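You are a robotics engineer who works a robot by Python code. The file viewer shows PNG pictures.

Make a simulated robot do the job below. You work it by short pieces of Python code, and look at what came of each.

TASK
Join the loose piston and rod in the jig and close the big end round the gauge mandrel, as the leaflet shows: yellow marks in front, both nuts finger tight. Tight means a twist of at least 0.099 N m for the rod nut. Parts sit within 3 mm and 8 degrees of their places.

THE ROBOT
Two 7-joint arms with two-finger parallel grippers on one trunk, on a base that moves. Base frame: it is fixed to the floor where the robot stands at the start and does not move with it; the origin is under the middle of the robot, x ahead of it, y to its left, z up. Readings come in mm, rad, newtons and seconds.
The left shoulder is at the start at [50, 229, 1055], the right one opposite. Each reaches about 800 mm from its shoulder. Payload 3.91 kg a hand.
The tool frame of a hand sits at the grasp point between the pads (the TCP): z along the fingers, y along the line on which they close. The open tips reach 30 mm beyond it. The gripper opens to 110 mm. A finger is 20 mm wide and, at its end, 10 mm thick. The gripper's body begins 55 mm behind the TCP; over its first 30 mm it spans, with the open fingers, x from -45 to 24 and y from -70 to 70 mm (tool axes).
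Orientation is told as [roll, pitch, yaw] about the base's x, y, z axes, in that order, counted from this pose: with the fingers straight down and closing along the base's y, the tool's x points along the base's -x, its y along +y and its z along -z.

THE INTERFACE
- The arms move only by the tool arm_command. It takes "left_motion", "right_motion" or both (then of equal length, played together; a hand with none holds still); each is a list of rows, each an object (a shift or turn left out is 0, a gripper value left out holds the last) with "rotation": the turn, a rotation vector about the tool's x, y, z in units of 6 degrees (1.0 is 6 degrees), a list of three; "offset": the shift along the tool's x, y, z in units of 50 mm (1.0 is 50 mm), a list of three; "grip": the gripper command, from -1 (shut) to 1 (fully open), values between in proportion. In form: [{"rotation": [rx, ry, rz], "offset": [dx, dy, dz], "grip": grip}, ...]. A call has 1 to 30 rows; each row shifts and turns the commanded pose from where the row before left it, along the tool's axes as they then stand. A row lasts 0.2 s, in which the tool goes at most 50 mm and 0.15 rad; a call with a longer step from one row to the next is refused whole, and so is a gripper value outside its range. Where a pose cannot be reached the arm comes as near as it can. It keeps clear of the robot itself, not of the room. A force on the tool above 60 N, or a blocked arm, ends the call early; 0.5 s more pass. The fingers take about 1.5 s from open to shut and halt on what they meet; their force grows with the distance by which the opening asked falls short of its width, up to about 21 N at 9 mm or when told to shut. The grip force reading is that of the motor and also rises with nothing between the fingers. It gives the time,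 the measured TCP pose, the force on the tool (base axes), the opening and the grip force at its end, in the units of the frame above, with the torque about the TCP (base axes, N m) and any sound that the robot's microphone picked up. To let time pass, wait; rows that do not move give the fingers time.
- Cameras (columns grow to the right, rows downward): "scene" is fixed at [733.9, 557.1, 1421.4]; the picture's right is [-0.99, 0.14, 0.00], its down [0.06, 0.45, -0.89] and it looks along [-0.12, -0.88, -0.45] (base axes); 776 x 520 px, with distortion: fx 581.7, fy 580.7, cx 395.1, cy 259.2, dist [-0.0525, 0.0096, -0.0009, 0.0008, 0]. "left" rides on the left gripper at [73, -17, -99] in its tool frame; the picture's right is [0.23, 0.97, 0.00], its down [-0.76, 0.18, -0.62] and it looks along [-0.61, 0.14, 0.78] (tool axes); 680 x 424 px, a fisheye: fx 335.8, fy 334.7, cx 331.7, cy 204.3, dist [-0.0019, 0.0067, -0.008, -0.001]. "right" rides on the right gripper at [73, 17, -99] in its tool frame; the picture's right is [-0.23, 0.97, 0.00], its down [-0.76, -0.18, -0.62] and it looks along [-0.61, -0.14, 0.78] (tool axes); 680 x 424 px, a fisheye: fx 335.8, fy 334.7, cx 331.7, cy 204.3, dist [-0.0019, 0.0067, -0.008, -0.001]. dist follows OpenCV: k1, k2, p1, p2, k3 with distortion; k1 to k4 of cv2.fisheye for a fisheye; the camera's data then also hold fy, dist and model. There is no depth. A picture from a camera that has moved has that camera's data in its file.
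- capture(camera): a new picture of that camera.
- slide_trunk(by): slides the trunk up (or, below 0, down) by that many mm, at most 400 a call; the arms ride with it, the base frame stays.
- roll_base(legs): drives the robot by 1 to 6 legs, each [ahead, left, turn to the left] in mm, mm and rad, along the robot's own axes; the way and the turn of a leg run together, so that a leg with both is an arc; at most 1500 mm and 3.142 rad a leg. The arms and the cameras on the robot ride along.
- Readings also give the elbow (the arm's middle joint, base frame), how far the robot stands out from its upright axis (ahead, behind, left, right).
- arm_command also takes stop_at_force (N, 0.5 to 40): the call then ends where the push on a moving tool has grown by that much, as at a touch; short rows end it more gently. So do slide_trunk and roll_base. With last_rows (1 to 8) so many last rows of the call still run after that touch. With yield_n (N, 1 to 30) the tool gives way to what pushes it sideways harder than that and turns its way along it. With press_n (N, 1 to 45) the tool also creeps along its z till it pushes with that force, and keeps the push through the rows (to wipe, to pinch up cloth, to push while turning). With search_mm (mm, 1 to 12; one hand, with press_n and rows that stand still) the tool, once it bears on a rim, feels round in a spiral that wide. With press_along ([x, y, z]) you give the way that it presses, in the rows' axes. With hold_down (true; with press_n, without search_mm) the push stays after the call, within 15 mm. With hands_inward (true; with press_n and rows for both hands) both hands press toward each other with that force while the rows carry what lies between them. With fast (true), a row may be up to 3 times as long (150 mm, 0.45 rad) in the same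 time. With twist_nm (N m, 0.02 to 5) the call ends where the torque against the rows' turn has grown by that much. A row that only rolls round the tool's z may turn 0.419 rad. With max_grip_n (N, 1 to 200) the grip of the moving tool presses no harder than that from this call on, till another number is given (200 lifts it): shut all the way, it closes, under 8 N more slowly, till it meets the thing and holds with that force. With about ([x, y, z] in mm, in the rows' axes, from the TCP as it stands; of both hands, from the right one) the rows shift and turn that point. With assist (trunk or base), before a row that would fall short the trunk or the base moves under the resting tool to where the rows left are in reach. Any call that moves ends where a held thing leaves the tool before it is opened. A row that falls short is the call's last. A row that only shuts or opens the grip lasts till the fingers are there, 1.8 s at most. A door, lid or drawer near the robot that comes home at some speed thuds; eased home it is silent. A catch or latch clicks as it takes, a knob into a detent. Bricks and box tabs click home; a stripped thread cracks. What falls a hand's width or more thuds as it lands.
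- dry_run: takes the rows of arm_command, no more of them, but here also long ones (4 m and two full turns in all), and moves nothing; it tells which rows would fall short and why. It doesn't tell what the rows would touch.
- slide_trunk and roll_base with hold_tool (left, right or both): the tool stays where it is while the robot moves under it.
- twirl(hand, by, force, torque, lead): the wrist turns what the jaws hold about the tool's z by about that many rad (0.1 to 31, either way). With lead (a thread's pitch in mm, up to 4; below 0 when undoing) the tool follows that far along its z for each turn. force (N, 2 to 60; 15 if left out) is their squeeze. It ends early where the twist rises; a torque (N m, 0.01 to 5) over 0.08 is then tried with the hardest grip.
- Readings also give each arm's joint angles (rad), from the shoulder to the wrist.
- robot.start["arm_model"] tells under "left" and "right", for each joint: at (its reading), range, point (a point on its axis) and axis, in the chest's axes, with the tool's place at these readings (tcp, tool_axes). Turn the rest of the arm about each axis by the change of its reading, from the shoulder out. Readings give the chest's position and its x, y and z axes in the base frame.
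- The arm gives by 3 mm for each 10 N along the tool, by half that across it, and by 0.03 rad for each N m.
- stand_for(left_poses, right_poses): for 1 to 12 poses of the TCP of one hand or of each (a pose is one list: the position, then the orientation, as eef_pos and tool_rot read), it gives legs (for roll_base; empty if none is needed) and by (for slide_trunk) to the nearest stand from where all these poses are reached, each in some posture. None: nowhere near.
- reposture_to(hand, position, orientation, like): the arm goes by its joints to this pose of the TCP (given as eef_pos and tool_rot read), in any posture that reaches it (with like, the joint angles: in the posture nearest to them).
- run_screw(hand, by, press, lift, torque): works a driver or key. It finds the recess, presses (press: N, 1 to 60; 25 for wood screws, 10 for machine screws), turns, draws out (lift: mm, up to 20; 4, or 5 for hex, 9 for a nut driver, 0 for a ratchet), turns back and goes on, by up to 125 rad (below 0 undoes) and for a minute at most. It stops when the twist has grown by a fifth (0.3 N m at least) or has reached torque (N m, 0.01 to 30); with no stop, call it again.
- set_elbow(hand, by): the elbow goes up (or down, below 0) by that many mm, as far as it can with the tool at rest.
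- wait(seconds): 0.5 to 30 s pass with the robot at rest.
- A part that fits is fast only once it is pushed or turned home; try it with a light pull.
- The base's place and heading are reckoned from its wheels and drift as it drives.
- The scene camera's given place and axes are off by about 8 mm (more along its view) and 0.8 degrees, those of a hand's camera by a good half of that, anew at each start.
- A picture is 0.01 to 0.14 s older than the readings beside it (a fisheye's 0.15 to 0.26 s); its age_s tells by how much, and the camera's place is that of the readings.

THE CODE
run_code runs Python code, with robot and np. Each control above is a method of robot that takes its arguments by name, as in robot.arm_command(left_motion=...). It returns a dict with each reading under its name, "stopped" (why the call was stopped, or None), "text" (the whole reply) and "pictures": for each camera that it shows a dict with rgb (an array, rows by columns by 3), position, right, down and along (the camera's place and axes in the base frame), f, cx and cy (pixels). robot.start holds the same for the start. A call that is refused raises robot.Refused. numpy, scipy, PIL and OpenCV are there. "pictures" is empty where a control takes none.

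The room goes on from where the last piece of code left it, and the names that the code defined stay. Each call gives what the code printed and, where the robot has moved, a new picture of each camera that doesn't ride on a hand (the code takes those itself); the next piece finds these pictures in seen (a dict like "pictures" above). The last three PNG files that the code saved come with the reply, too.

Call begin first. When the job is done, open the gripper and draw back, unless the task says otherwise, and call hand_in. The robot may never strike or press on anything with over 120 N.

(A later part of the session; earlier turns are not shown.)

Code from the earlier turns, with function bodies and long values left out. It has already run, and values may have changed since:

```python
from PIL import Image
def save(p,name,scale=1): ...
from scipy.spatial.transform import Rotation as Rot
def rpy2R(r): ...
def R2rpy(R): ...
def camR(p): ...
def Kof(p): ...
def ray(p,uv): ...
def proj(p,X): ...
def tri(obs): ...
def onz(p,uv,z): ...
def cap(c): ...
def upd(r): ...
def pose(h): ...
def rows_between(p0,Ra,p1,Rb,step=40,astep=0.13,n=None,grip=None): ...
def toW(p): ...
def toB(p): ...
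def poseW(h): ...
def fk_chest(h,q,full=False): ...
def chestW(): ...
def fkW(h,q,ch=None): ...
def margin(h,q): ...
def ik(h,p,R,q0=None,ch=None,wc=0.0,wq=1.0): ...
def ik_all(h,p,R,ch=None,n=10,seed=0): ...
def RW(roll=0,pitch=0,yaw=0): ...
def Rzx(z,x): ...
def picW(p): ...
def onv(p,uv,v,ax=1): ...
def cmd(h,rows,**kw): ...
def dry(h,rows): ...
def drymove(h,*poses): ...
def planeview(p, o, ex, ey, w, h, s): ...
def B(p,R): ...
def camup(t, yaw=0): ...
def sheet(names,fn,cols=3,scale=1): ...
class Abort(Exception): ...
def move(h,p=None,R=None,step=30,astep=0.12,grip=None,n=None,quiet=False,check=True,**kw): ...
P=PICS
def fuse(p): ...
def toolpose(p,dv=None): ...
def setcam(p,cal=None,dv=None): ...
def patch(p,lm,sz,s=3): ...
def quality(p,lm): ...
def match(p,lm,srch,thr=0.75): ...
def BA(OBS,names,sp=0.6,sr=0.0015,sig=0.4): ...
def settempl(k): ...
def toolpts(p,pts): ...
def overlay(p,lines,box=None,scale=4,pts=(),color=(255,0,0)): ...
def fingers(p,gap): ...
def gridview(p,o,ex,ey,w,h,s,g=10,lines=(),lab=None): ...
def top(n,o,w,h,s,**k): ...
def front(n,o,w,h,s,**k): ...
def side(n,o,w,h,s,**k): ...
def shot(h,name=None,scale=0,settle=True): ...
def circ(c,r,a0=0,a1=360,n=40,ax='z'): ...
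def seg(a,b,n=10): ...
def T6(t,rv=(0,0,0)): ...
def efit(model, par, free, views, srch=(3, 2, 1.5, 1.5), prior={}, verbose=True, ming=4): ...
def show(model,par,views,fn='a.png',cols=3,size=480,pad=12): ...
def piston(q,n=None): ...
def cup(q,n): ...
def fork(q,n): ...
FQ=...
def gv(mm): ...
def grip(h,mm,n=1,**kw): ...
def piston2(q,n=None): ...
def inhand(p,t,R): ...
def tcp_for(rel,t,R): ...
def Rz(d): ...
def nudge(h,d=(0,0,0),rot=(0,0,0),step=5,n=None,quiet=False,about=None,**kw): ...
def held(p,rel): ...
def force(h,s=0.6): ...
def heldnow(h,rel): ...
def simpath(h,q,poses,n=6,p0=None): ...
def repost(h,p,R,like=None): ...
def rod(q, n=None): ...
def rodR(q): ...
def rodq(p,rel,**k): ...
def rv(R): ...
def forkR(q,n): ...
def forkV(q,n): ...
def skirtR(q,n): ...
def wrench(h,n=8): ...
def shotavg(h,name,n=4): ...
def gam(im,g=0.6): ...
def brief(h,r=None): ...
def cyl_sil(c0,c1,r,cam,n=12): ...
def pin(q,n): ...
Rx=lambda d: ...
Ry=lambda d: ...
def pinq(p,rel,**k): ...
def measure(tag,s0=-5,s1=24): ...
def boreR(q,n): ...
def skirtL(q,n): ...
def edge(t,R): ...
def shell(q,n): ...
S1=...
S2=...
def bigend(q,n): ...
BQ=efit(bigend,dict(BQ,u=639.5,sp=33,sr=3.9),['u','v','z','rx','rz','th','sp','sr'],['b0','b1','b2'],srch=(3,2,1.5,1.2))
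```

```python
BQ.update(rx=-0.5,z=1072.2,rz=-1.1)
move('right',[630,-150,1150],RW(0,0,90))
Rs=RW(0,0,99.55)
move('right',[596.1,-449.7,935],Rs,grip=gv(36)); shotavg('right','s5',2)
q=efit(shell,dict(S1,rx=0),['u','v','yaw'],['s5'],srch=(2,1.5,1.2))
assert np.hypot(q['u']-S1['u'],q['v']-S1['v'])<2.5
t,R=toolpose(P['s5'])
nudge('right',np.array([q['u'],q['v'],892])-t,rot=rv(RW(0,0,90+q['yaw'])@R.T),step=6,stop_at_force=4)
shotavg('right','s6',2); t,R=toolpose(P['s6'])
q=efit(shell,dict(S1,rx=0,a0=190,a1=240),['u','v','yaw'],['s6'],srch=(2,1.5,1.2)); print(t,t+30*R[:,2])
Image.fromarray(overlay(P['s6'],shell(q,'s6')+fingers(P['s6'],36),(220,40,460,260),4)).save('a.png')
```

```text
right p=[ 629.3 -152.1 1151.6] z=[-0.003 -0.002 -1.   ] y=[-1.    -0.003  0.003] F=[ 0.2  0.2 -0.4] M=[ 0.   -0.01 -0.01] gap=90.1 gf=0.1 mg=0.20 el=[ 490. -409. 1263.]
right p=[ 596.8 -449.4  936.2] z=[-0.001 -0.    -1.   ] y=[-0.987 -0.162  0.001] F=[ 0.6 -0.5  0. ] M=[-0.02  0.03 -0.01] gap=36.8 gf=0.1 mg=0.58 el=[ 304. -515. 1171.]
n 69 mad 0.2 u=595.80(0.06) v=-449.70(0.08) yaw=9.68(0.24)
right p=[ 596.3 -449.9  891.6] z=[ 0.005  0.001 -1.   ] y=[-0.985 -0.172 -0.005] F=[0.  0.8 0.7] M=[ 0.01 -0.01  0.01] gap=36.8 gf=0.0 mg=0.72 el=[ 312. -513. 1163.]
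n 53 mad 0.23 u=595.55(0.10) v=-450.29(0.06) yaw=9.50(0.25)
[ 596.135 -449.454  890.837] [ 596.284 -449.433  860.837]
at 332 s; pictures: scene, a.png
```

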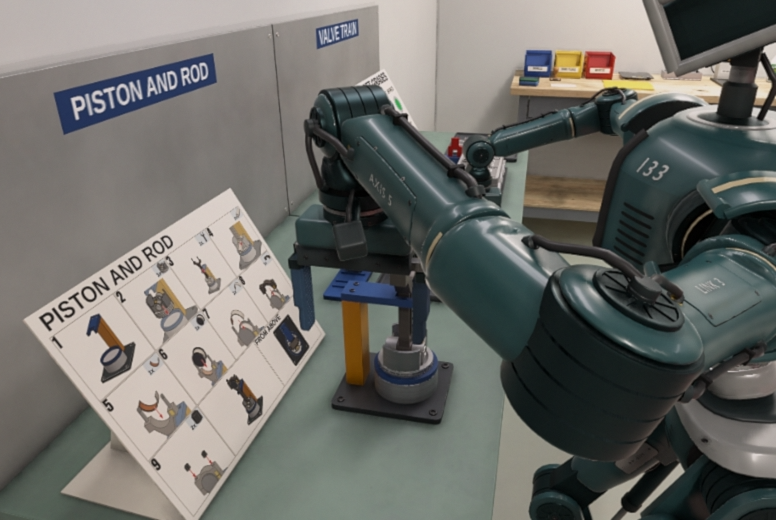

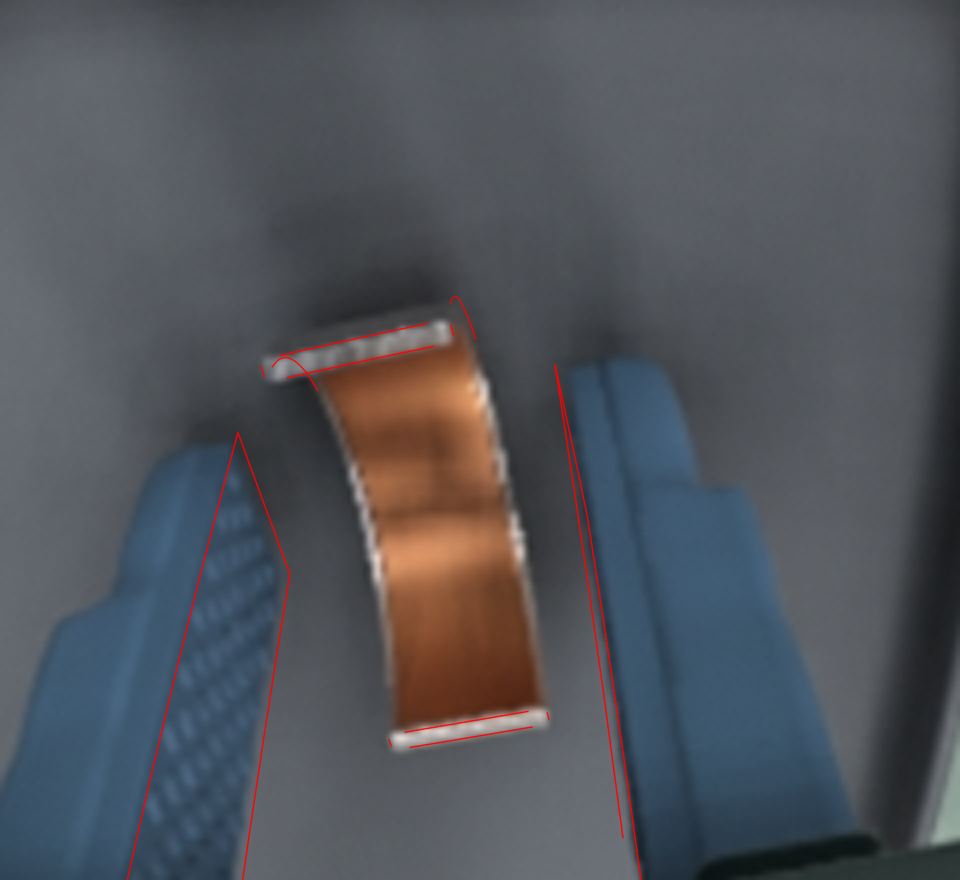

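```python
nudge('right',[-0.7,-0.8,0],grip=gv(26),quiet=True)
r=nudge('right',[0,0,-10],step=0.7,stop_at_force=3); F=force('right'); print(F)
nudge('right',[0,0,0.35+max(0,F[2])*0.3]); print(force('right'))
grip('right',0,max_grip_n=15); print(force('right'))
shotavg('right','s7',2)
q7=efit(shell,dict(S1,rx=0,a0=200,a1=250),['u','v','yaw'],['s7'],srch=(2,1.5,1.2))
nudge('right',[0,0,30],step=4); print(force('right'))
shotavg('right','s8',2)
sheet([overlay(P[n],[],(250,90,420,250),4) for n in('s7','s8')],'a.png',2)
```

```text
right p=[ 595.5 -450.7  883.3] z=[ 0.004  0.001 -1.   ] y=[-0.985 -0.172 -0.004] F=[0.3 0.4 0.1] M=[0.01 0.   0.03] gap=25.7 gf=0.1 mg=0.74 el=[ 316. -509. 1163.] STOPPED: stopped in row 14 (right hand): the force on the tool changed by as much as
[-0.318  0.103  0.18 ]
right p=[ 595.5 -450.9  883.3] z=[ 0.005  0.001 -1.   ] y=[-0.985 -0.172 -0.005] F=[-0.2 -1.2 -0.1] M=[0.02 0.02 0.05] gap=25.7 gf=0.0 mg=0.74 el=[ 316. -511. 1164.]
[-0.249  0.258  0.14 ]
right p=[ 595.5 -450.9  883.5] z=[ 0.005  0.001 -1.   ] y=[-0.985 -0.172 -0.005] F=[ 0.7 -1.2  0.2] M=[-0.   -0.02  0.01] gap=17.8 gf=12.1 mg=0.74 el=[ 316. -511. 1164.]
[ 0.086  0.054 -0.35 ]
n 51 mad 0.22 u=595.46(0.13) v=-450.48(0.06) yaw=9.71(0.34)
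right p=[ 593.7 -450.   913.7] z=[ 0.005  0.003 -1.   ] y=[-0.985 -0.172 -0.005] F=[ 0.2 -0.   0. ] M=[-0.02 -0.02  0.  ] gap=17.8 gf=11.9 mg=0.65 el=[ 307. -512. 1168.]
[-0.008  0.329 -0.06 ]
at 343 s; pictures: scene, a.png
```

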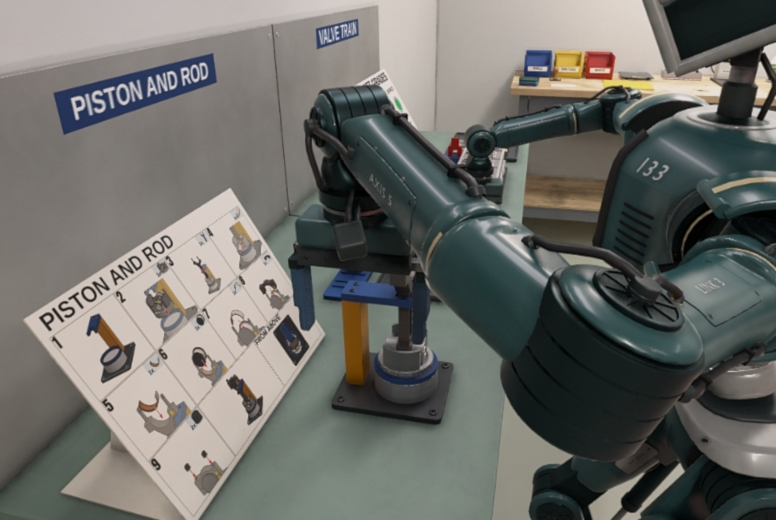

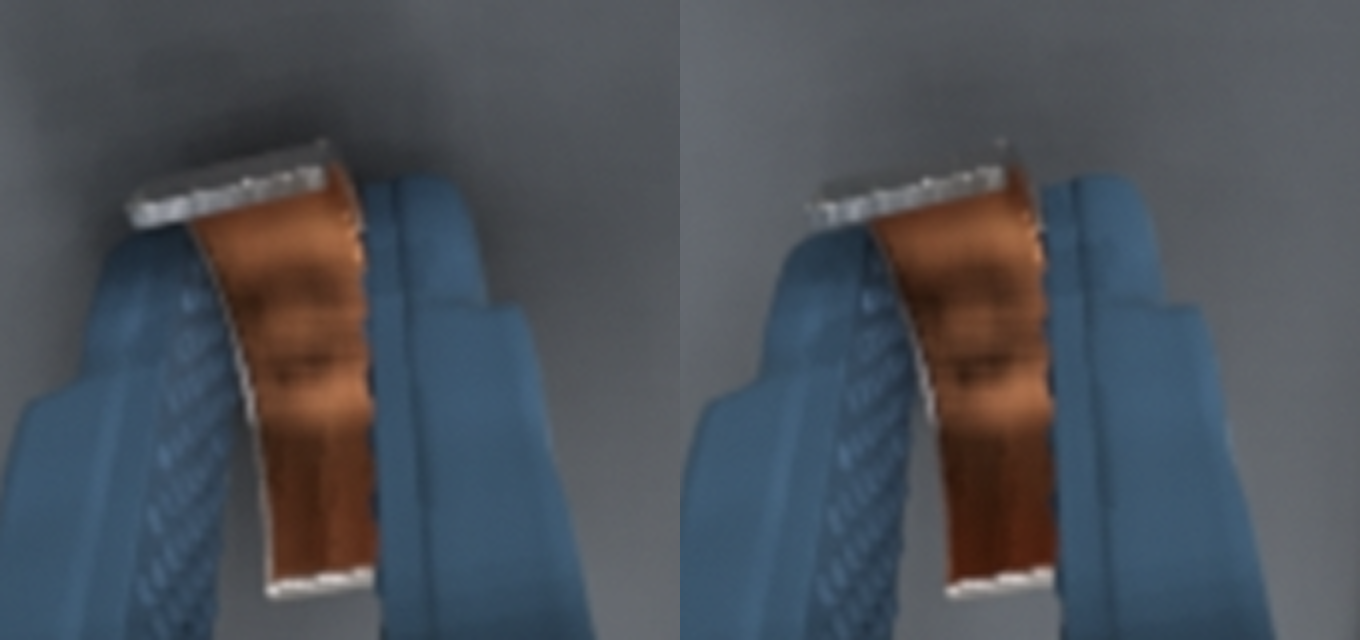

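```python
relS=inhand(P['s7'],[q7['u'],q7['v'],q7['z']-0.4],Rz(q7['yaw'])); print(relS)
def Rq(q): return Rot.from_rotvec(np.radians([q['rx'],q['ry'],q['rz']])).as_matrix()
def tq(q): return np.array([q['u'],q['v'],q['z']])
move('right',[600,-400,1050],RW(0,0,95))
move('right',[635,-120,1155],RW(0,0,90))
move('right',*tcp_for(relS,tq(BQ)+[0,0,75],Rq(BQ)),step=20)
move('right',*tcp_for(relS,tq(BQ)+[0,0,38],Rq(BQ)),step=8,stop_at_force=3)
shotavg('right','s9',2)
t,R=held(P['s9'],relS); print(t,rv(R))
sq=dict(S1,u=t[0],v=t[1],z=t[2],yaw=rv(R)[2],rx=rv(R)[0])
Image.fromarray(gam(overlay(P['s9'],shell(sq,'s9')+bigend(BQ,'s9'),(240,10,440,260),4),0.7)).save('a.png')
```

```text
(array([-0.224, -0.427,  4.744]), array([[ 0.001, -1.   , -0.001],
       [-1.   , -0.001, -0.005],
       [ 0.005,  0.001, -1.   ]]))
right p=[ 602.2 -399.6 1048.9] z=[ 0.003  0.001 -1.   ] y=[-0.996 -0.091 -0.003] F=[ 0.5 -0.5  0.1] M=[-0.    0.03  0.02] gap=17.8 gf=12.1 mg=0.25 el=[ 329. -509. 1182.]
right p=[ 636.3 -119.5 1155.5] z=[-0.009 -0.003 -1.   ] y=[-1.     0.002  0.009] F=[-0.5  0.  -0.1] M=[ 0.01  0.01 -0.02] gap=17.8 gf=12.6 mg=0.19 el=[ 512. -381. 1266.]
right p=[ 638.1   83.3 1150.5] z=[ 0.015 -0.011 -1.   ] y=[-1.     0.017 -0.015] F=[ 0.8 -0.3  0.3] M=[ 0.01  0.   -0.02] gap=17.8 gf=12.0 mg=0.29 el=[ 562. -201. 1291.]
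right p=[ 640.2   85.  1114.5] z=[ 0.004 -0.004 -1.   ] y=[-1.     0.026 -0.004] F=[ 0.8 -0.  -0.3] M=[0.01 0.01 0.03] gap=17.8 gf=12.3 mg=0.35 el=[ 571. -206. 1273.]
[ 639.964   85.588 1109.841] [-0.361  0.074 -1.512]
at 352 s; pictures: scene, a.png
```

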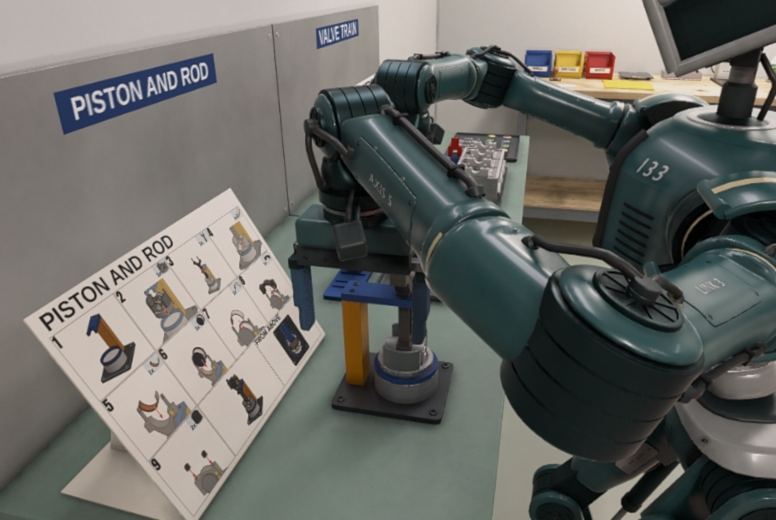

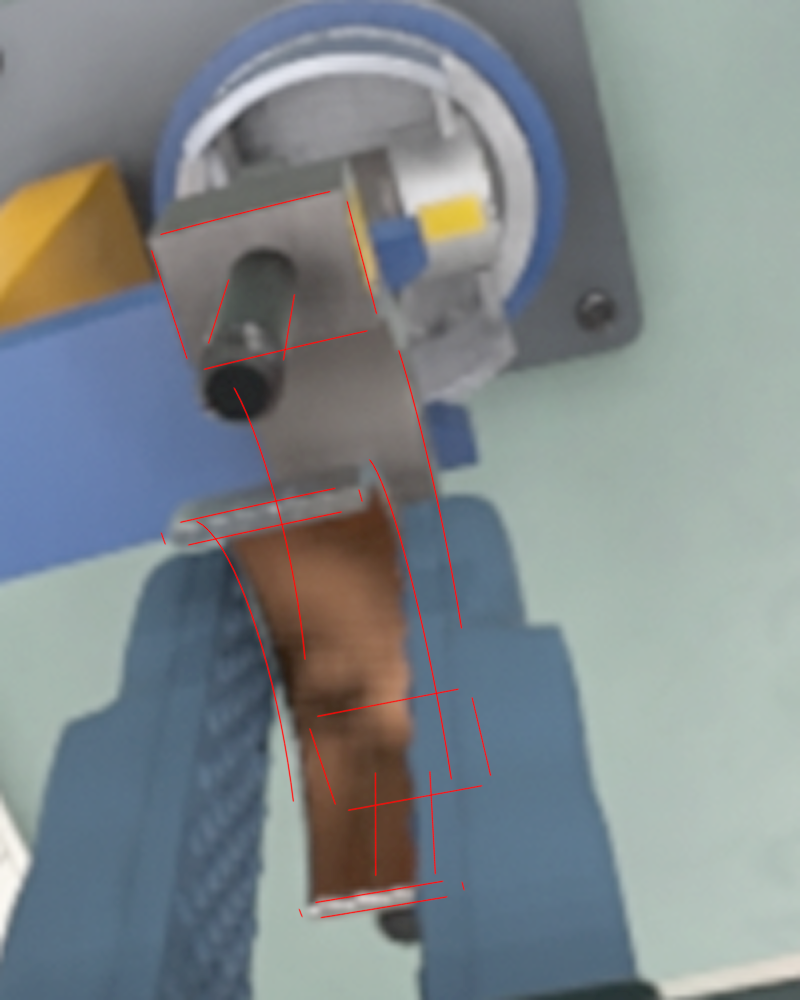

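```python
def nearface(q,n):
    T=lambda X:np.array(X,float)@Rq(q).T+tq(q); th=11; s=-1
    L=[T(seg([e*th,s*27,0],[e*th,s*40.5,0],7)) for e in(1,-1)]+[T(seg([-th+1.5,s*42,0],[th-1.5,s*42,0],10))]
    L+=cyl_sil(T([0,s*q['sp'],4]),T([0,s*q['sp'],22]),q['sr'],P[n]['position'],10)
    return L
def shellends(q,n):
    T=lambda X:np.array(X,float)@(Rz(q['yaw'])@Rx(q.get('rx',0))).T+tq(q)
    return [T(seg([9.1,-23.3,0],[9.1,-24.7,0],3)),T(seg([-9.1,-23.3,0],[-9.1,-24.7,0],3)),T(seg([9.1,23.3,0],[9.1,24.7,0],3))]+[T(seg([-2,y,0],[7,y,0],6)) for y in(25.2,22.8,-22.8,-25.2)]
b=efit(nearface,BQ,['u','v'],['s9'],srch=(2,1.5,1.2))
s=efit(shellends,sq,['u','v'],['s9'],srch=(1.5,1.2))
print(sq['u'],sq['v'])
tgt=tq(b); cur=0.5*(tq(s)+t)
nudge('right',tgt+[0,0.1,10]-cur,rot=rv(Rq(BQ)@R.T),about=t,step=3,stop_at_force=3)
shotavg('right','s10',2); t2,R2=held(P['s10'],relS); b2=efit(nearface,BQ,['u','v'],['s10'],srch=(2,1.5,1.2)); print(t2+cur-t,rv(R2))
sq=dict(S1,u=t2[0],v=t2[1],z=t2[2],yaw=rv(R2)[2],rx=rv(R2)[0])
Image.fromarray(gam(overlay(P['s10'],shellends(sq,'s10')+nearface(b2,'s10'),(240,50,440,260),4),0.7)).save('a.png')
off=cur-t
```

```text
n 36 mad 0.19 u=639.29(0.08) v=84.96(0.08)
n 28 mad 0.17 u=639.34(0.10) v=85.81(0.07)
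639.9641971070445 85.58781904789518
right p=[ 639.    85.1 1086.6] z=[ 0.004 -0.007 -1.   ] y=[-1.     0.014 -0.004] F=[-0.7 -0.4  0.3] M=[ 0.04 -0.02 -0.03] gap=17.8 gf=12.5 mg=0.40 el=[ 575. -207. 1262.]
n 32 mad 0.2 u=638.22(0.07) v=84.85(0.07)
[ 638.399   85.752 1081.499] [-0.363  0.018 -0.947]
at 355 s; pictures: scene, a.png
```

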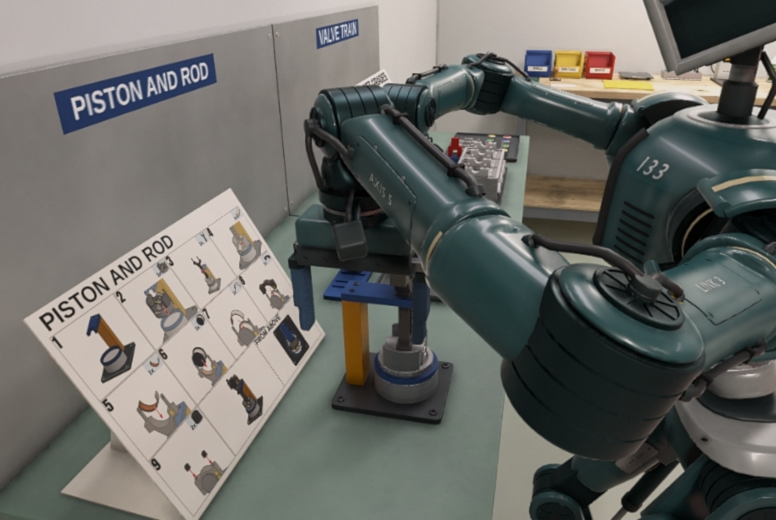

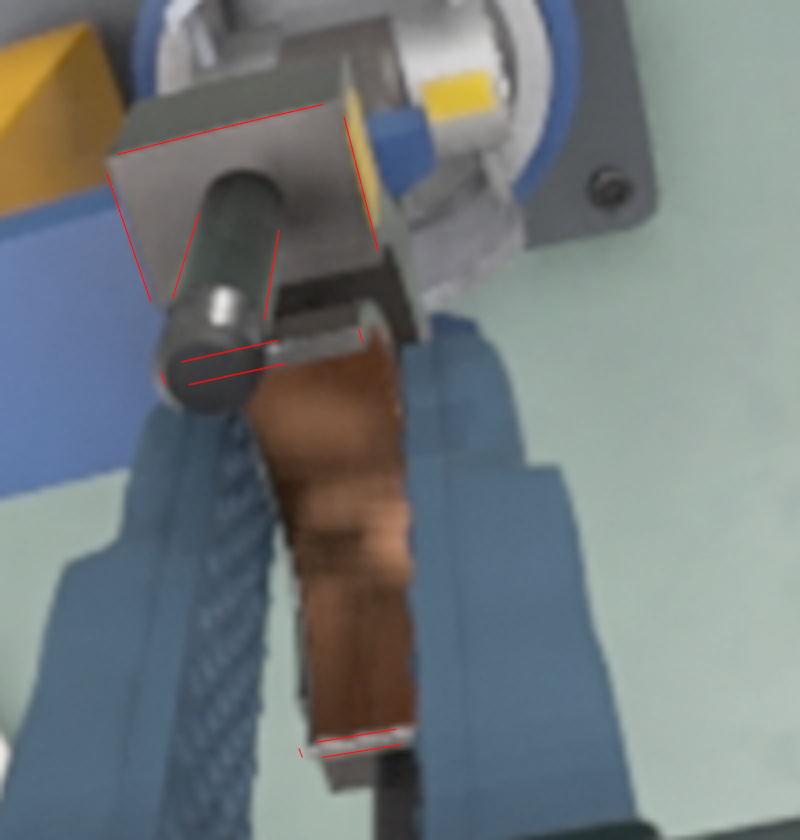

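```python
nudge('right',[-0.1,-0.9,-2],quiet=True)
r=nudge('right',[0,0,-10],step=0.7,stop_at_force=3); F=force('right'); print(F,heldnow('right',relS)[0])
shotavg('right','s11',2); t2,R2=held(P['s11'],relS); b2=efit(nearface,BQ,['u','v'],['s11'],srch=(2,1.5,1.2)); print(t2+off,rv(R2))
assert t2[2]<1076
grip('right',23); grip('right',36)
nudge('right',[0,0,45],step=6,stop_at_force=4)
grip('right',70)
shotavg('right','s12',2)
move('right',[600,84,1150],RW(0,-10,0)); shotavg('right','s13',2)
sheet([gam(overlay(P['s12'],[],(240,10,440,230),3),0.7),gam(front('s13',[BQ['u']-9,BQ['v'],1070],100,80,8,g=5),0.7)],'a.png',2)
```

```text
right p=[ 640.1   84.2 1078.6] z=[ 0.004 -0.007 -1.   ] y=[-1.     0.014 -0.004] F=[ 0.8 -0.   0.5] M=[ 0.01 -0.01 -0.02] gap=17.8 gf=12.4 mg=0.41 el=[ 573. -208. 1259.] STOPPED: stopped in row 13 (right hand): the force on the tool changed by as much as
[-0.288 -0.142  0.59 ] [ 640.55    84.417 1073.856]
n 39 mad 0.29 u=639.09(0.07) v=85.13(0.06)
[ 639.683   85.106 1073.436] [-0.295  0.061 -0.912]
right p=[ 640.1   84.2 1078.6] z=[ 0.004 -0.007 -1.   ] y=[-1.     0.014 -0.004] F=[-0.4  0.4 -0.6] M=[-0.01  0.02 -0.05] gap=23.0 gf=0.0 mg=0.41 el=[ 573. -208. 1259.]
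right p=[ 640.1   84.2 1078.6] z=[ 0.004 -0.007 -1.   ] y=[-1.     0.014 -0.004] F=[ 0.1 -0.8  0.3] M=[ 0.   -0.01  0.  ] gap=35.8 gf=0.0 mg=0.41 el=[ 573. -208. 1259.]
right p=[ 639.8   84.2 1123.3] z=[ 0.004 -0.007 -1.   ] y=[-1.     0.014 -0.004] F=[ 0.7 -0.1  0.4] M=[-0.02 -0.02 -0.02] gap=35.8 gf=0.0 mg=0.33 el=[ 568. -204. 1276.]
right p=[ 639.8   84.2 1123.3] z=[ 0.004 -0.007 -1.   ] y=[-1.     0.014 -0.004] F=[0.7 0.2 0.1] M=[-0.01 -0.01 -0.03] gap=69.7 gf=0.1 mg=0.33 el=[ 568. -204. 1276.]
right p=[ 601.4   85.1 1150.6] z=[ 0.172 -0.005 -0.985] y=[-0.     1.    -0.005] F=[ 0.4  0.3 -0.2] M=[ 0.02 -0.02  0.03] gap=69.7 gf=0.2 mg=0.49 el=[ 539. -211. 1343.]
at 368 s; pictures: scene, a.png
```

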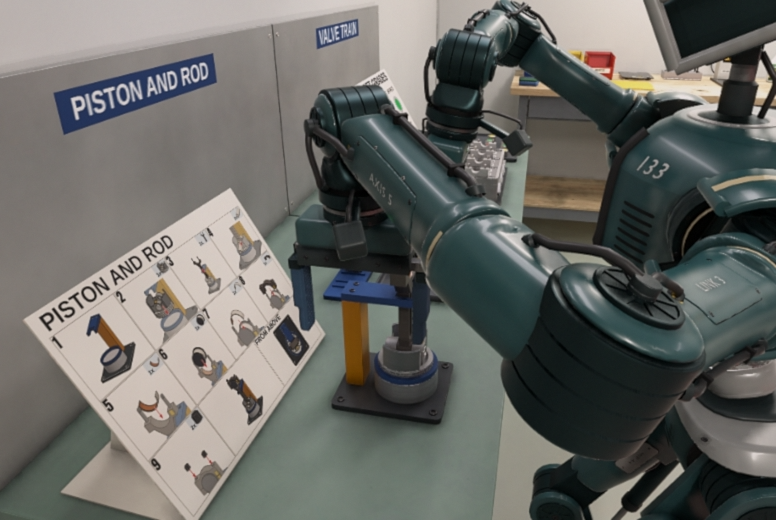

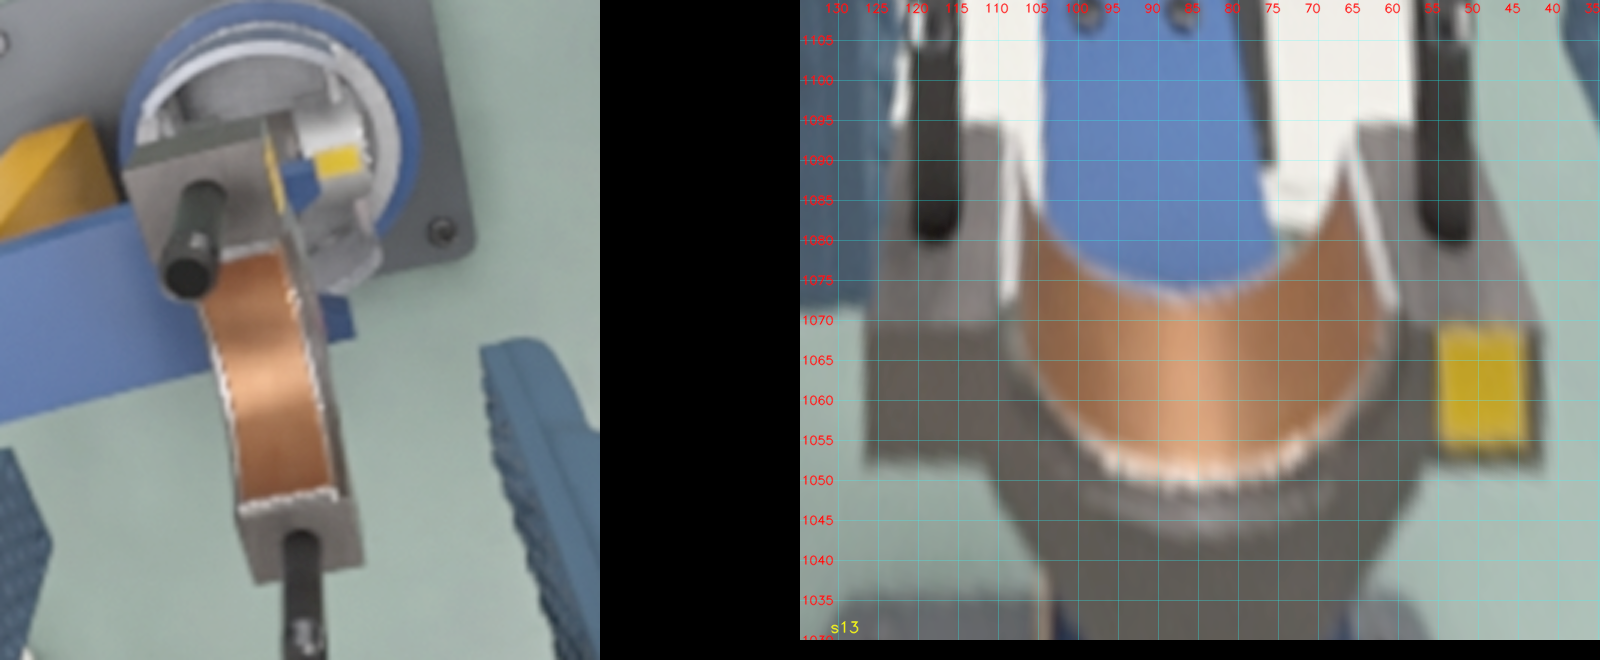

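```python
b=efit(bigend,dict(BQ,parts='fs'),['u','v','rz'],['s12'],srch=(2,1.5,1.2))
s=efit(shell,dict(S1,u=b['u'],v=b['v'],z=1072.2,yaw=-1,rx=0),['u','v','yaw'],['s12'],srch=(2,1.5,1.2))
move('right',[650,-150,1150],RW(0,0,30))
move('right',[770,-290,1020],RW(0,0,20)); shotavg('right','g0',2)
move('right',[815,-280,1000],RW(0,0,60)); shotavg('right','g1',2)
move('right',[820,-280,990],RW(0,0,90)); shotavg('right','g2',2)
sheet([overlay(P[n],[],(200,0,480,220),2) for n in('g0','g1','g2')]+[top('g2',[822,-280,887],93,73,6,g=5),top('n2',[822,-280,887],93,73,6,g=5),front('g0',[806,-280,887],93,73,6,g=5)],'a.png',3)
```

```text
n 96 mad 0.29 u=638.50(0.05) v=84.62(0.08) rz=-0.62(0.08)
n 60 mad 0.28 u=639.24(0.06) v=84.15(0.11) yaw=-0.00(0.24)
right p=[ 646.9 -150.  1148.4] z=[ 0.002  0.008 -1.   ] y=[-0.494  0.869  0.006] F=[-0.1  0.2  0. ] M=[ 0.   -0.01  0.03] gap=69.7 gf=0.1 mg=0.27 el=[ 490. -403. 1281.]
right p=[ 770.8 -291.  1021.9] z=[-0.004 -0.009 -1.   ] y=[-0.345  0.939 -0.007] F=[-0.3 -0.1  0.6] M=[ 0.    0.   -0.01] gap=69.7 gf=0.0 mg=0.46 el=[ 501. -413. 1214.]
right p=[ 814.9 -279.4  997.7] z=[ 0.     0.002 -1.   ] y=[-0.866  0.5    0.001] F=[0.3 0.3 0.2] M=[-0.01  0.02  0.  ] gap=69.7 gf=0.0 mg=0.49 el=[ 528. -377. 1203.]
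right p=[ 821.5 -280.1  991.2] z=[-0.001  0.004 -1.   ] y=[-1.     0.002  0.001] F=[ 0.1 -0.6 -0.3] M=[-0.01  0.01  0.01] gap=69.7 gf=0.2 mg=0.49 el=[ 538. -373. 1196.]
at 377 s; pictures: scene, a.png
```

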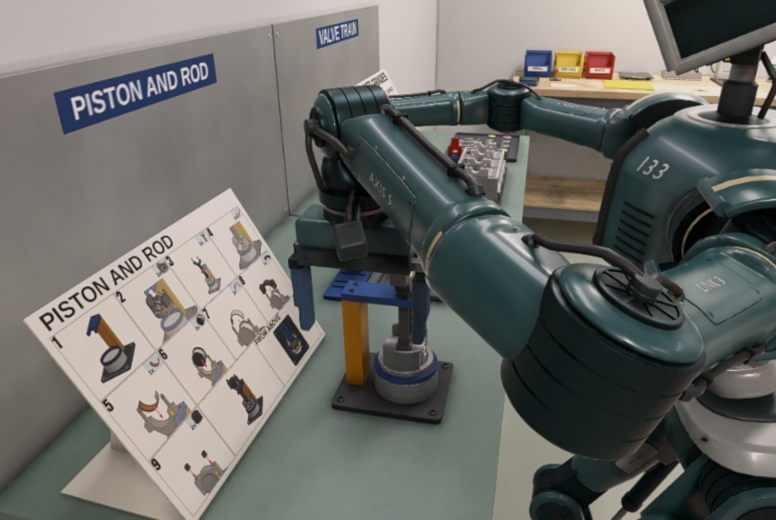

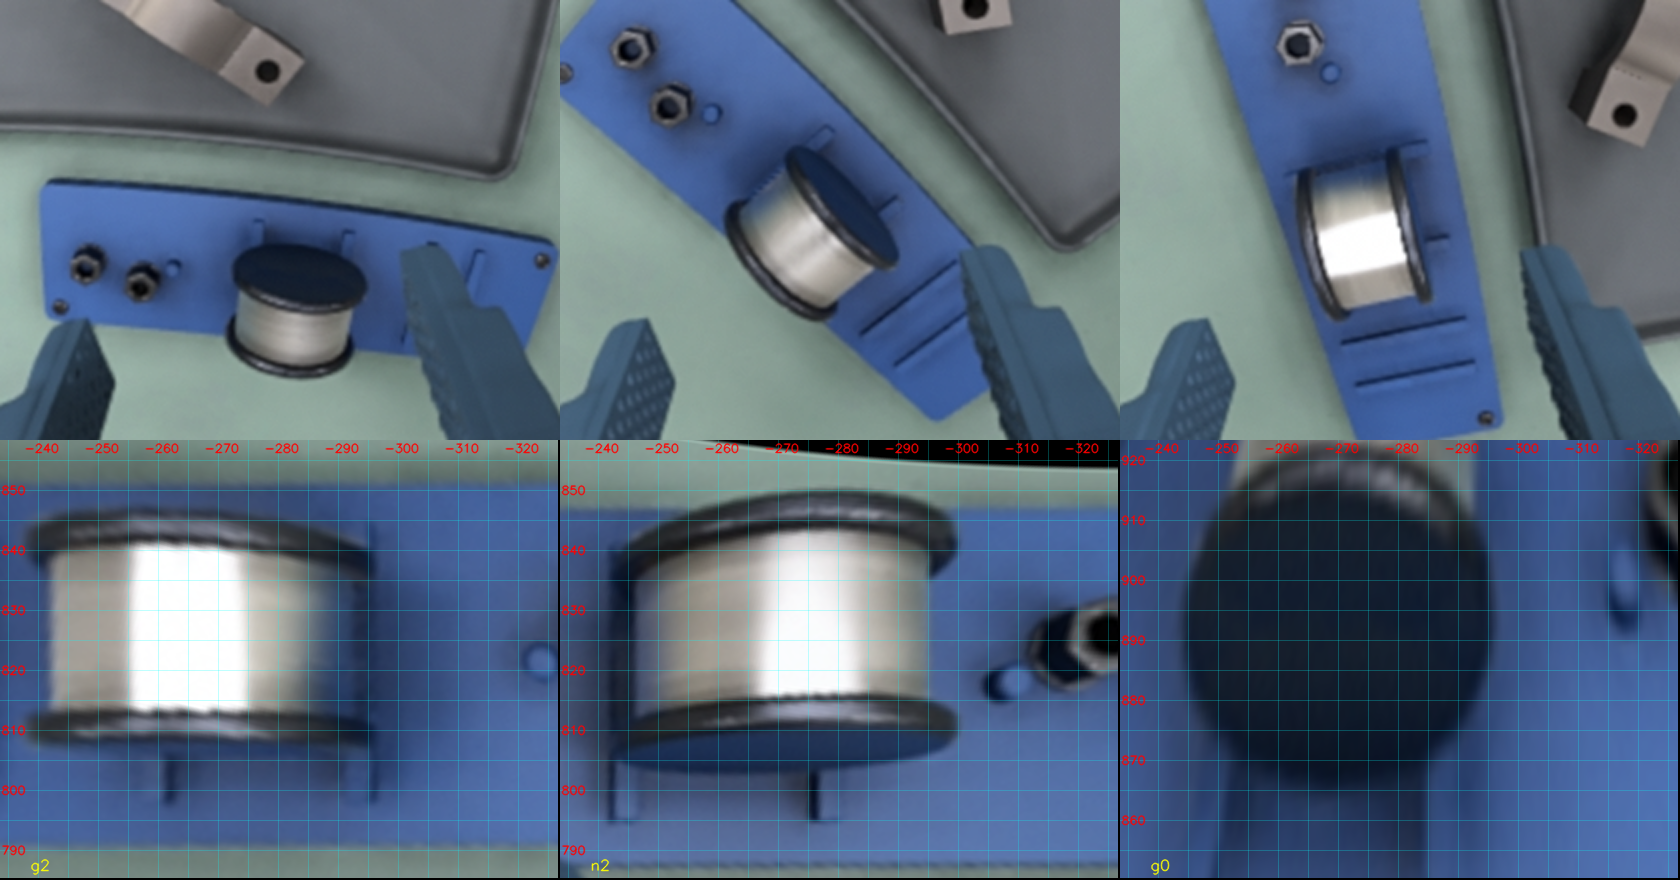

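```python
def mandrel(q,n):
    T=lambda X:np.array(X,float)@Rq(q).T+tq(q); cam=P[n]['position']; c=Rq(q).T@(cam-tq(q)); a=np.degrees(np.arctan2(c[2],c[1])); L=[]
    if q.get('sil',1): L+=cyl_sil(T([-6,0,0]),T([6,0,0]),q['r'],cam,8)
    sp=q.get('sp',60); a+=q.get('da',0)
    for e in(1,-1):
        if e*c[0]<q['wi']+3: L.append(T(circ([e*q['wi'],0,0],q['r'],a-sp,a+sp,18,'x')))   # journal meets flange
        elif q.get('cov',1): L.append(T(circ([e*q['wi'],0,0],q['R'],a-sp+15,a+sp-15,14,'x')))
        if e*c[0]<q['wo']: L.append(T(circ([e*q['wo'],0,0],q['R']-0.3,a-sp,a+sp,18,'x')))
        else: L.append(T(circ([e*q['wo'],0,0],q['R']-0.3,a+180-sp,a+180+sp,18,'x')))
    return L
MQ=dict(u=825.3,v=-268.5,z=886.5,rx=0,ry=0,rz=0,r=23,R=26.5,wi=12,wo=16)
MQ=efit(mandrel,MQ,['u','v','z','rz','r','R','wi','wo'],['g0','g1','g2','s4','s2'],srch=(2,1.5,1.2))
show(mandrel,MQ,['g0','g1','g2'])
```

```text
n 320 mad 0.25 u=823.86(0.06) v=-269.19(0.08) z=888.43(0.16) rz=-0.03(0.20) r=22.77(0.08) R=25.34(0.17) wi=12.07(0.06) wo=16.87(0.09)
at 377 s; pictures: a.png
```

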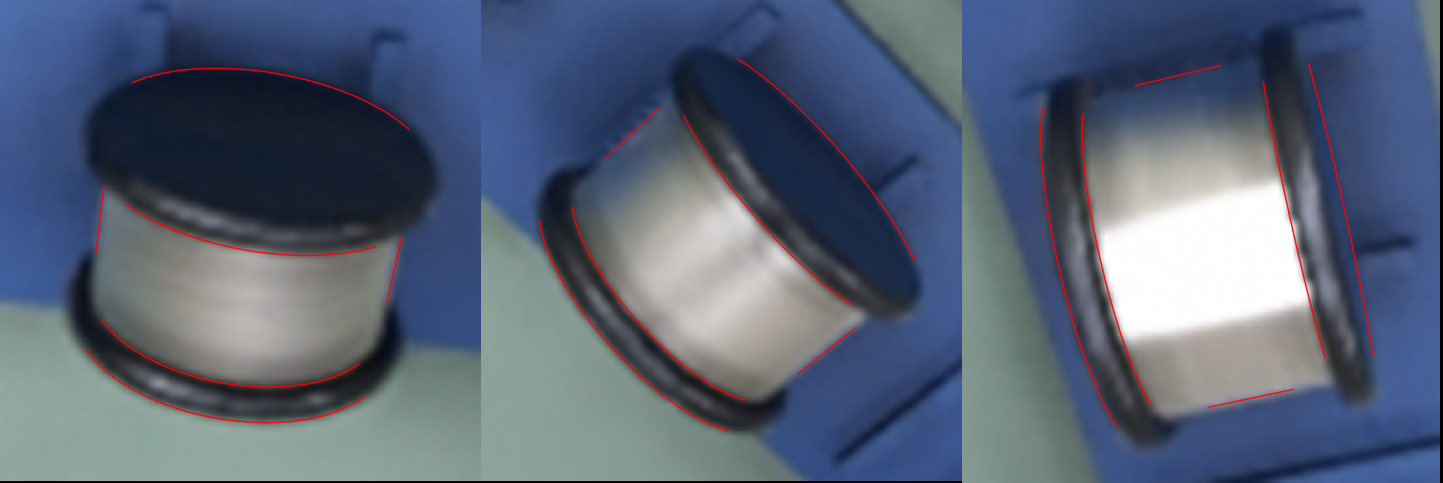

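```python
MQ.update(z=887.6,R=25.8,wo=16.5)
move('right',[823.9,-269.2,945],RW(0,0,90),grip=gv(52)); shotavg('right','g3',2)
q=efit(mandrel,MQ,['u','v','rz'],['g3'],srch=(2,1.5,1.2)); assert np.linalg.norm(tq(q)-tq(MQ))<2.5
t,R=toolpose(P['g3'])
nudge('right',tq(q)+[0,0,18]-t,rot=rv(RW(0,0,90)@R.T),step=4,stop_at_force=4)
grip('right',38,max_grip_n=200); grip('right',0); print(force('right'))
shotavg('right','g4',2)
q4=efit(mandrel,dict(MQ,sp=45),['u','v','rz'],['g4'],srch=(2,1.5,1.2)); print(toolpose(P['g4'])[0])
nudge('right',[0,0,50],step=6); print(force('right'))
shotavg('right','g5',2)
sheet([overlay(P['g4'],mandrel(q4,'g4'),(230,70,440,280),3.4),overlay(P['g5'],[],(230,70,440,280),3.4)],'a.png',2)
```

```text
right p=[ 822.2 -269.3  945.4] z=[ 0.007 -0.004 -1.   ] y=[-1.    -0.004 -0.007] F=[-0.5 -0.1  0.1] M=[0.   0.   0.02] gap=52.4 gf=0.0 mg=0.60 el=[ 540. -366. 1184.]
n 76 mad 0.18 u=824.20(0.06) v=-269.03(0.10) rz=0.37(0.23)
right p=[ 825.  -268.7  907.3] z=[ 0.003  0.006 -1.   ] y=[-1.    -0.003 -0.003] F=[-0.3 -0.1 -0.3] M=[-0.02  0.    0.03] gap=52.4 gf=0.2 mg=0.66 el=[ 544. -358. 1160.]
right p=[ 825.2 -268.4  907.3] z=[-0.006  0.002 -1.   ] y=[-1.    -0.003  0.006] F=[ 0.8 -0.3 -0.7] M=[ 0.02 -0.02  0.  ] gap=37.5 gf=0.1 mg=0.65 el=[ 544. -354. 1160.]
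right p=[ 825.1 -268.5  907.3] z=[-0.004  0.002 -1.   ] y=[-1.    -0.003  0.004] F=[-0.2  0.  -0.4] M=[ 0.01 -0.11 -0.03] gap=34.0 gf=20.6 mg=0.65 el=[ 544. -357. 1161.]
[-0.841  0.043  0.01 ]
n 68 mad 0.18 u=824.26(0.05) v=-268.70(0.08) rz=-0.01(0.19)
[ 824.469 -268.793  905.707]
right p=[ 826.3 -270.6  956. ] z=[-0.006  0.002 -1.   ] y=[-1.    -0.003  0.006] F=[ 0.1 -0.2 -4.8] M=[-0.01  0.03  0.  ] gap=34.0 gf=21.2 mg=0.56 el=[ 544. -362. 1179.]
[ 0.093 -0.018 -4.75 ]
at 386 s; pictures: scene, a.png
```

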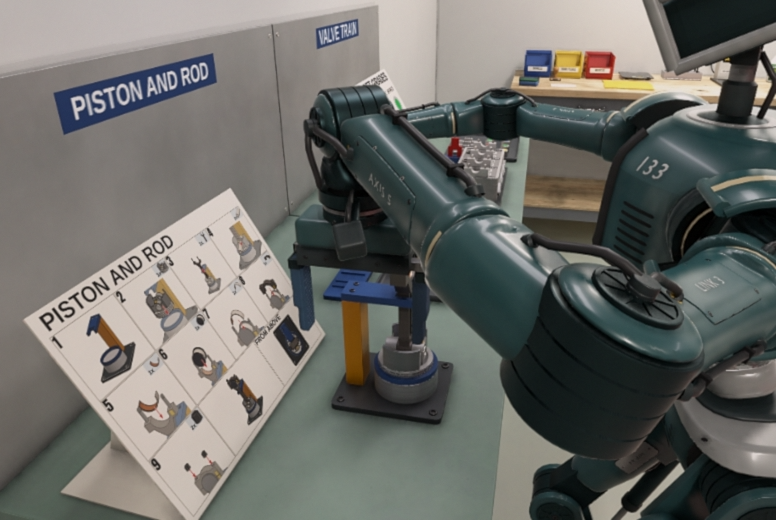

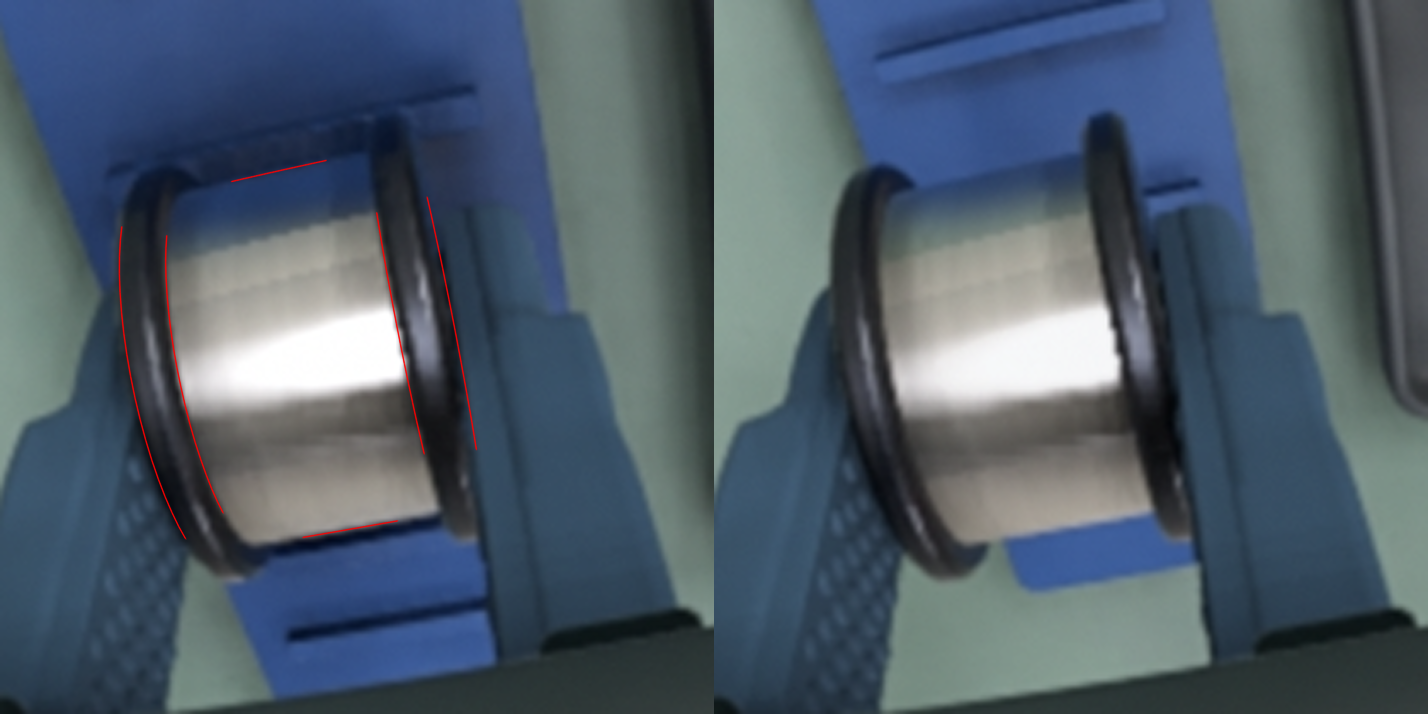

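```python
relM=inhand(P['g4'],tq(q4),Rz(0)); print(relM)
BQ.update(rz=-0.8,rx=-0.4,u=639.0,v=84.8)
move('right',[740,-230,1080],RW(0,0,90))
move('right',[650,-100,1165],RW(0,0,90))
move('right',*tcp_for(relM,tq(BQ)+[0,0,74],Rq(BQ)),step=20)
def overB(h,rel,name,model=nearface):
    shotavg(h,name,2); t,R=held(P[name],rel); b=efit(model,BQ,['u','v'],[name],srch=(2.5,1.5,1.2)); print(' part',t,rv(R),'err',tq(b)-t); return t,R,b
t,R,b=overB('right',relM,'g6')
nudge('right',tq(b)+[0,0,32]-t,rot=rv(Rq(BQ)@R.T),about=t,step=4,stop_at_force=3)
t,R,b=overB('right',relM,'g7')
mq=dict(MQ,u=t[0],v=t[1],z=t[2],rx=rv(R)[0],ry=rv(R)[1],rz=rv(R)[2])
Image.fromarray(gam(overlay(P['g7'],mandrel(mq,'g7')+nearface(b,'g7'),(230,20,440,260),4),0.7)).save('a.png')
```

```text
(array([-0.027,  0.138, 18.108]), array([[ 0.003, -1.   , -0.004],
       [-1.   , -0.003,  0.004],
       [-0.004,  0.004, -1.   ]]))
right p=[ 738.9 -228.5 1081.4] z=[ 0.001 -0.002 -1.   ] y=[-1.     0.003 -0.001] F=[-0.6  0.5 -5.1] M=[ 0.02  0.01 -0.03] gap=34.0 gf=21.0 mg=0.34 el=[ 499. -408. 1237.]
right p=[ 648.3  -99.3 1162.8] z=[ 0.003 -0.002 -1.   ] y=[-1.     0.003 -0.003] F=[-0.1  0.7 -4.6] M=[-0.01  0.05  0.06] gap=34.0 gf=21.2 mg=0.25 el=[ 517. -361. 1288.]
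right p=[ 638.9   83.9 1165.2] z=[ 0.003 -0.002 -1.   ] y=[-1.     0.003 -0.003] F=[-0.4 -0.8 -5.1] M=[0.01 0.   0.02] gap=34.0 gf=20.9 mg=0.32 el=[ 552. -202. 1315.]
n 38 mad 0.22 u=638.54(0.11) v=84.39(0.10)
 part [ 637.847   83.562 1146.713] [-0.211 -0.336 -0.234] err [  0.694   0.829 -74.513]
right p=[ 639.6   84.1 1123.2] z=[-0.009 -0.004 -1.   ] y=[-1.     0.015  0.009] F=[ 0.6  0.7 -4.2] M=[0.01 0.03 0.02] gap=34.0 gf=21.1 mg=0.40 el=[ 562. -204. 1296.]
n 42 mad 0.24 u=638.74(0.08) v=85.00(0.08)
 part [ 639.757   84.686 1103.945] [-0.419  0.265 -0.944] err [ -1.019   0.312 -31.745]
at 395 s; pictures: scene, a.png
```

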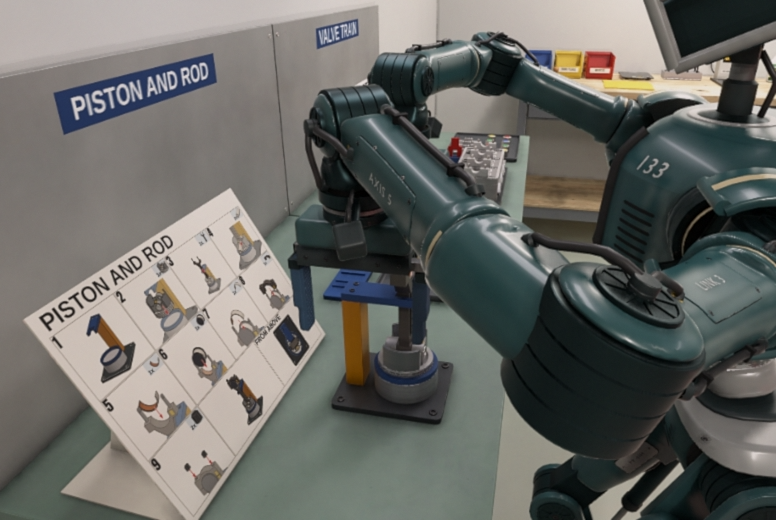

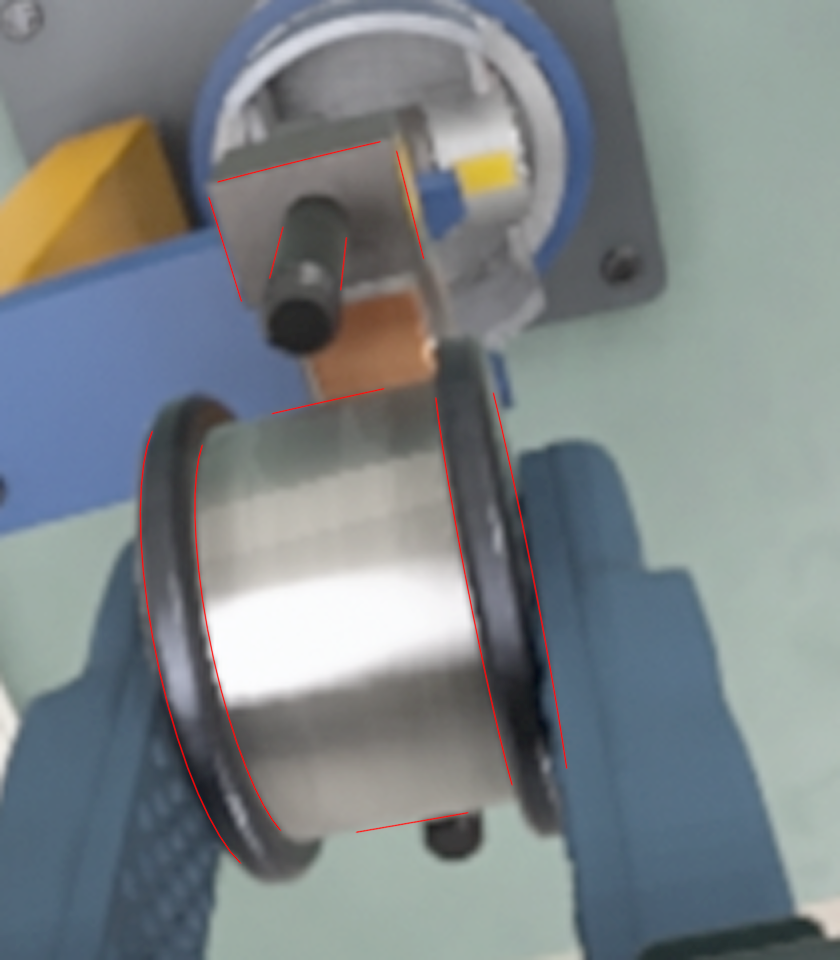

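```python
nudge('right',tq(b)+[0,0,13]-t,rot=rv(Rq(BQ)@R.T)*0.7,about=t,step=3,stop_at_force=3)
t,R,b=overB('right',relM,'g8')
e=tq(b)-t; nudge('right',[e[0],e[1]-0.1,-1],quiet=True)
t,R,b=overB('right',relM,'g9')
e=tq(b)-t
if np.abs(e[:2]).max()>0.35: nudge('right',[e[0],e[1]-0.1,0],quiet=True)
r=nudge('right',[0,0,-15],step=0.7,stop_at_force=4); F,M=wrench('right',2); print(F,M)
t,R,b=overB('right',relM,'g10')
mq=dict(MQ,u=t[0],v=t[1],z=t[2],rx=rv(R)[0],ry=rv(R)[1],rz=rv(R)[2])
Image.fromarray(gam(overlay(P['g10'],nearface(b,'g10'),(230,50,440,260),4),0.7)).save('a.png')
```

```text
right p=[ 639.6   85.3 1104.7] z=[-0.009 -0.004 -1.   ] y=[-1.     0.013  0.009] F=[ 0.2 -0.2 -5.7] M=[ 0.02 -0.03  0.01] gap=34.0 gf=21.3 mg=0.43 el=[ 564. -205. 1290.]
n 41 mad 0.19 u=639.02(0.07) v=84.38(0.07)
 part [ 638.837   84.541 1085.926] [-0.373  0.254 -0.955] err [  0.185  -0.164 -13.726]
n 38 mad 0.31 u=638.61(0.08) v=84.69(0.08)
 part [ 639.255   85.008 1084.142] [-0.413  0.313 -0.936] err [ -0.648  -0.32  -11.942]
right p=[ 639.7   85.3 1091.2] z=[-0.009 -0.004 -1.   ] y=[-1.     0.013  0.009] F=[-0.2  0.2 -5. ] M=[0.   0.02 0.  ] gap=34.0 gf=20.7 mg=0.45 el=[ 568. -205. 1277.] STOPPED: stopped in row 22 (right hand): the force on the tool changed by as much as
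[-0.136  0.034 -5.06 ] [-0.001 -0.011  0.005]
n 34 mad 0.17 u=638.60(0.06) v=85.78(0.07)
 part [ 638.172   85.414 1072.702] [-0.412  0.249 -0.958] err [ 0.431  0.369 -0.502]
at 406 s; pictures: scene, a.png
```

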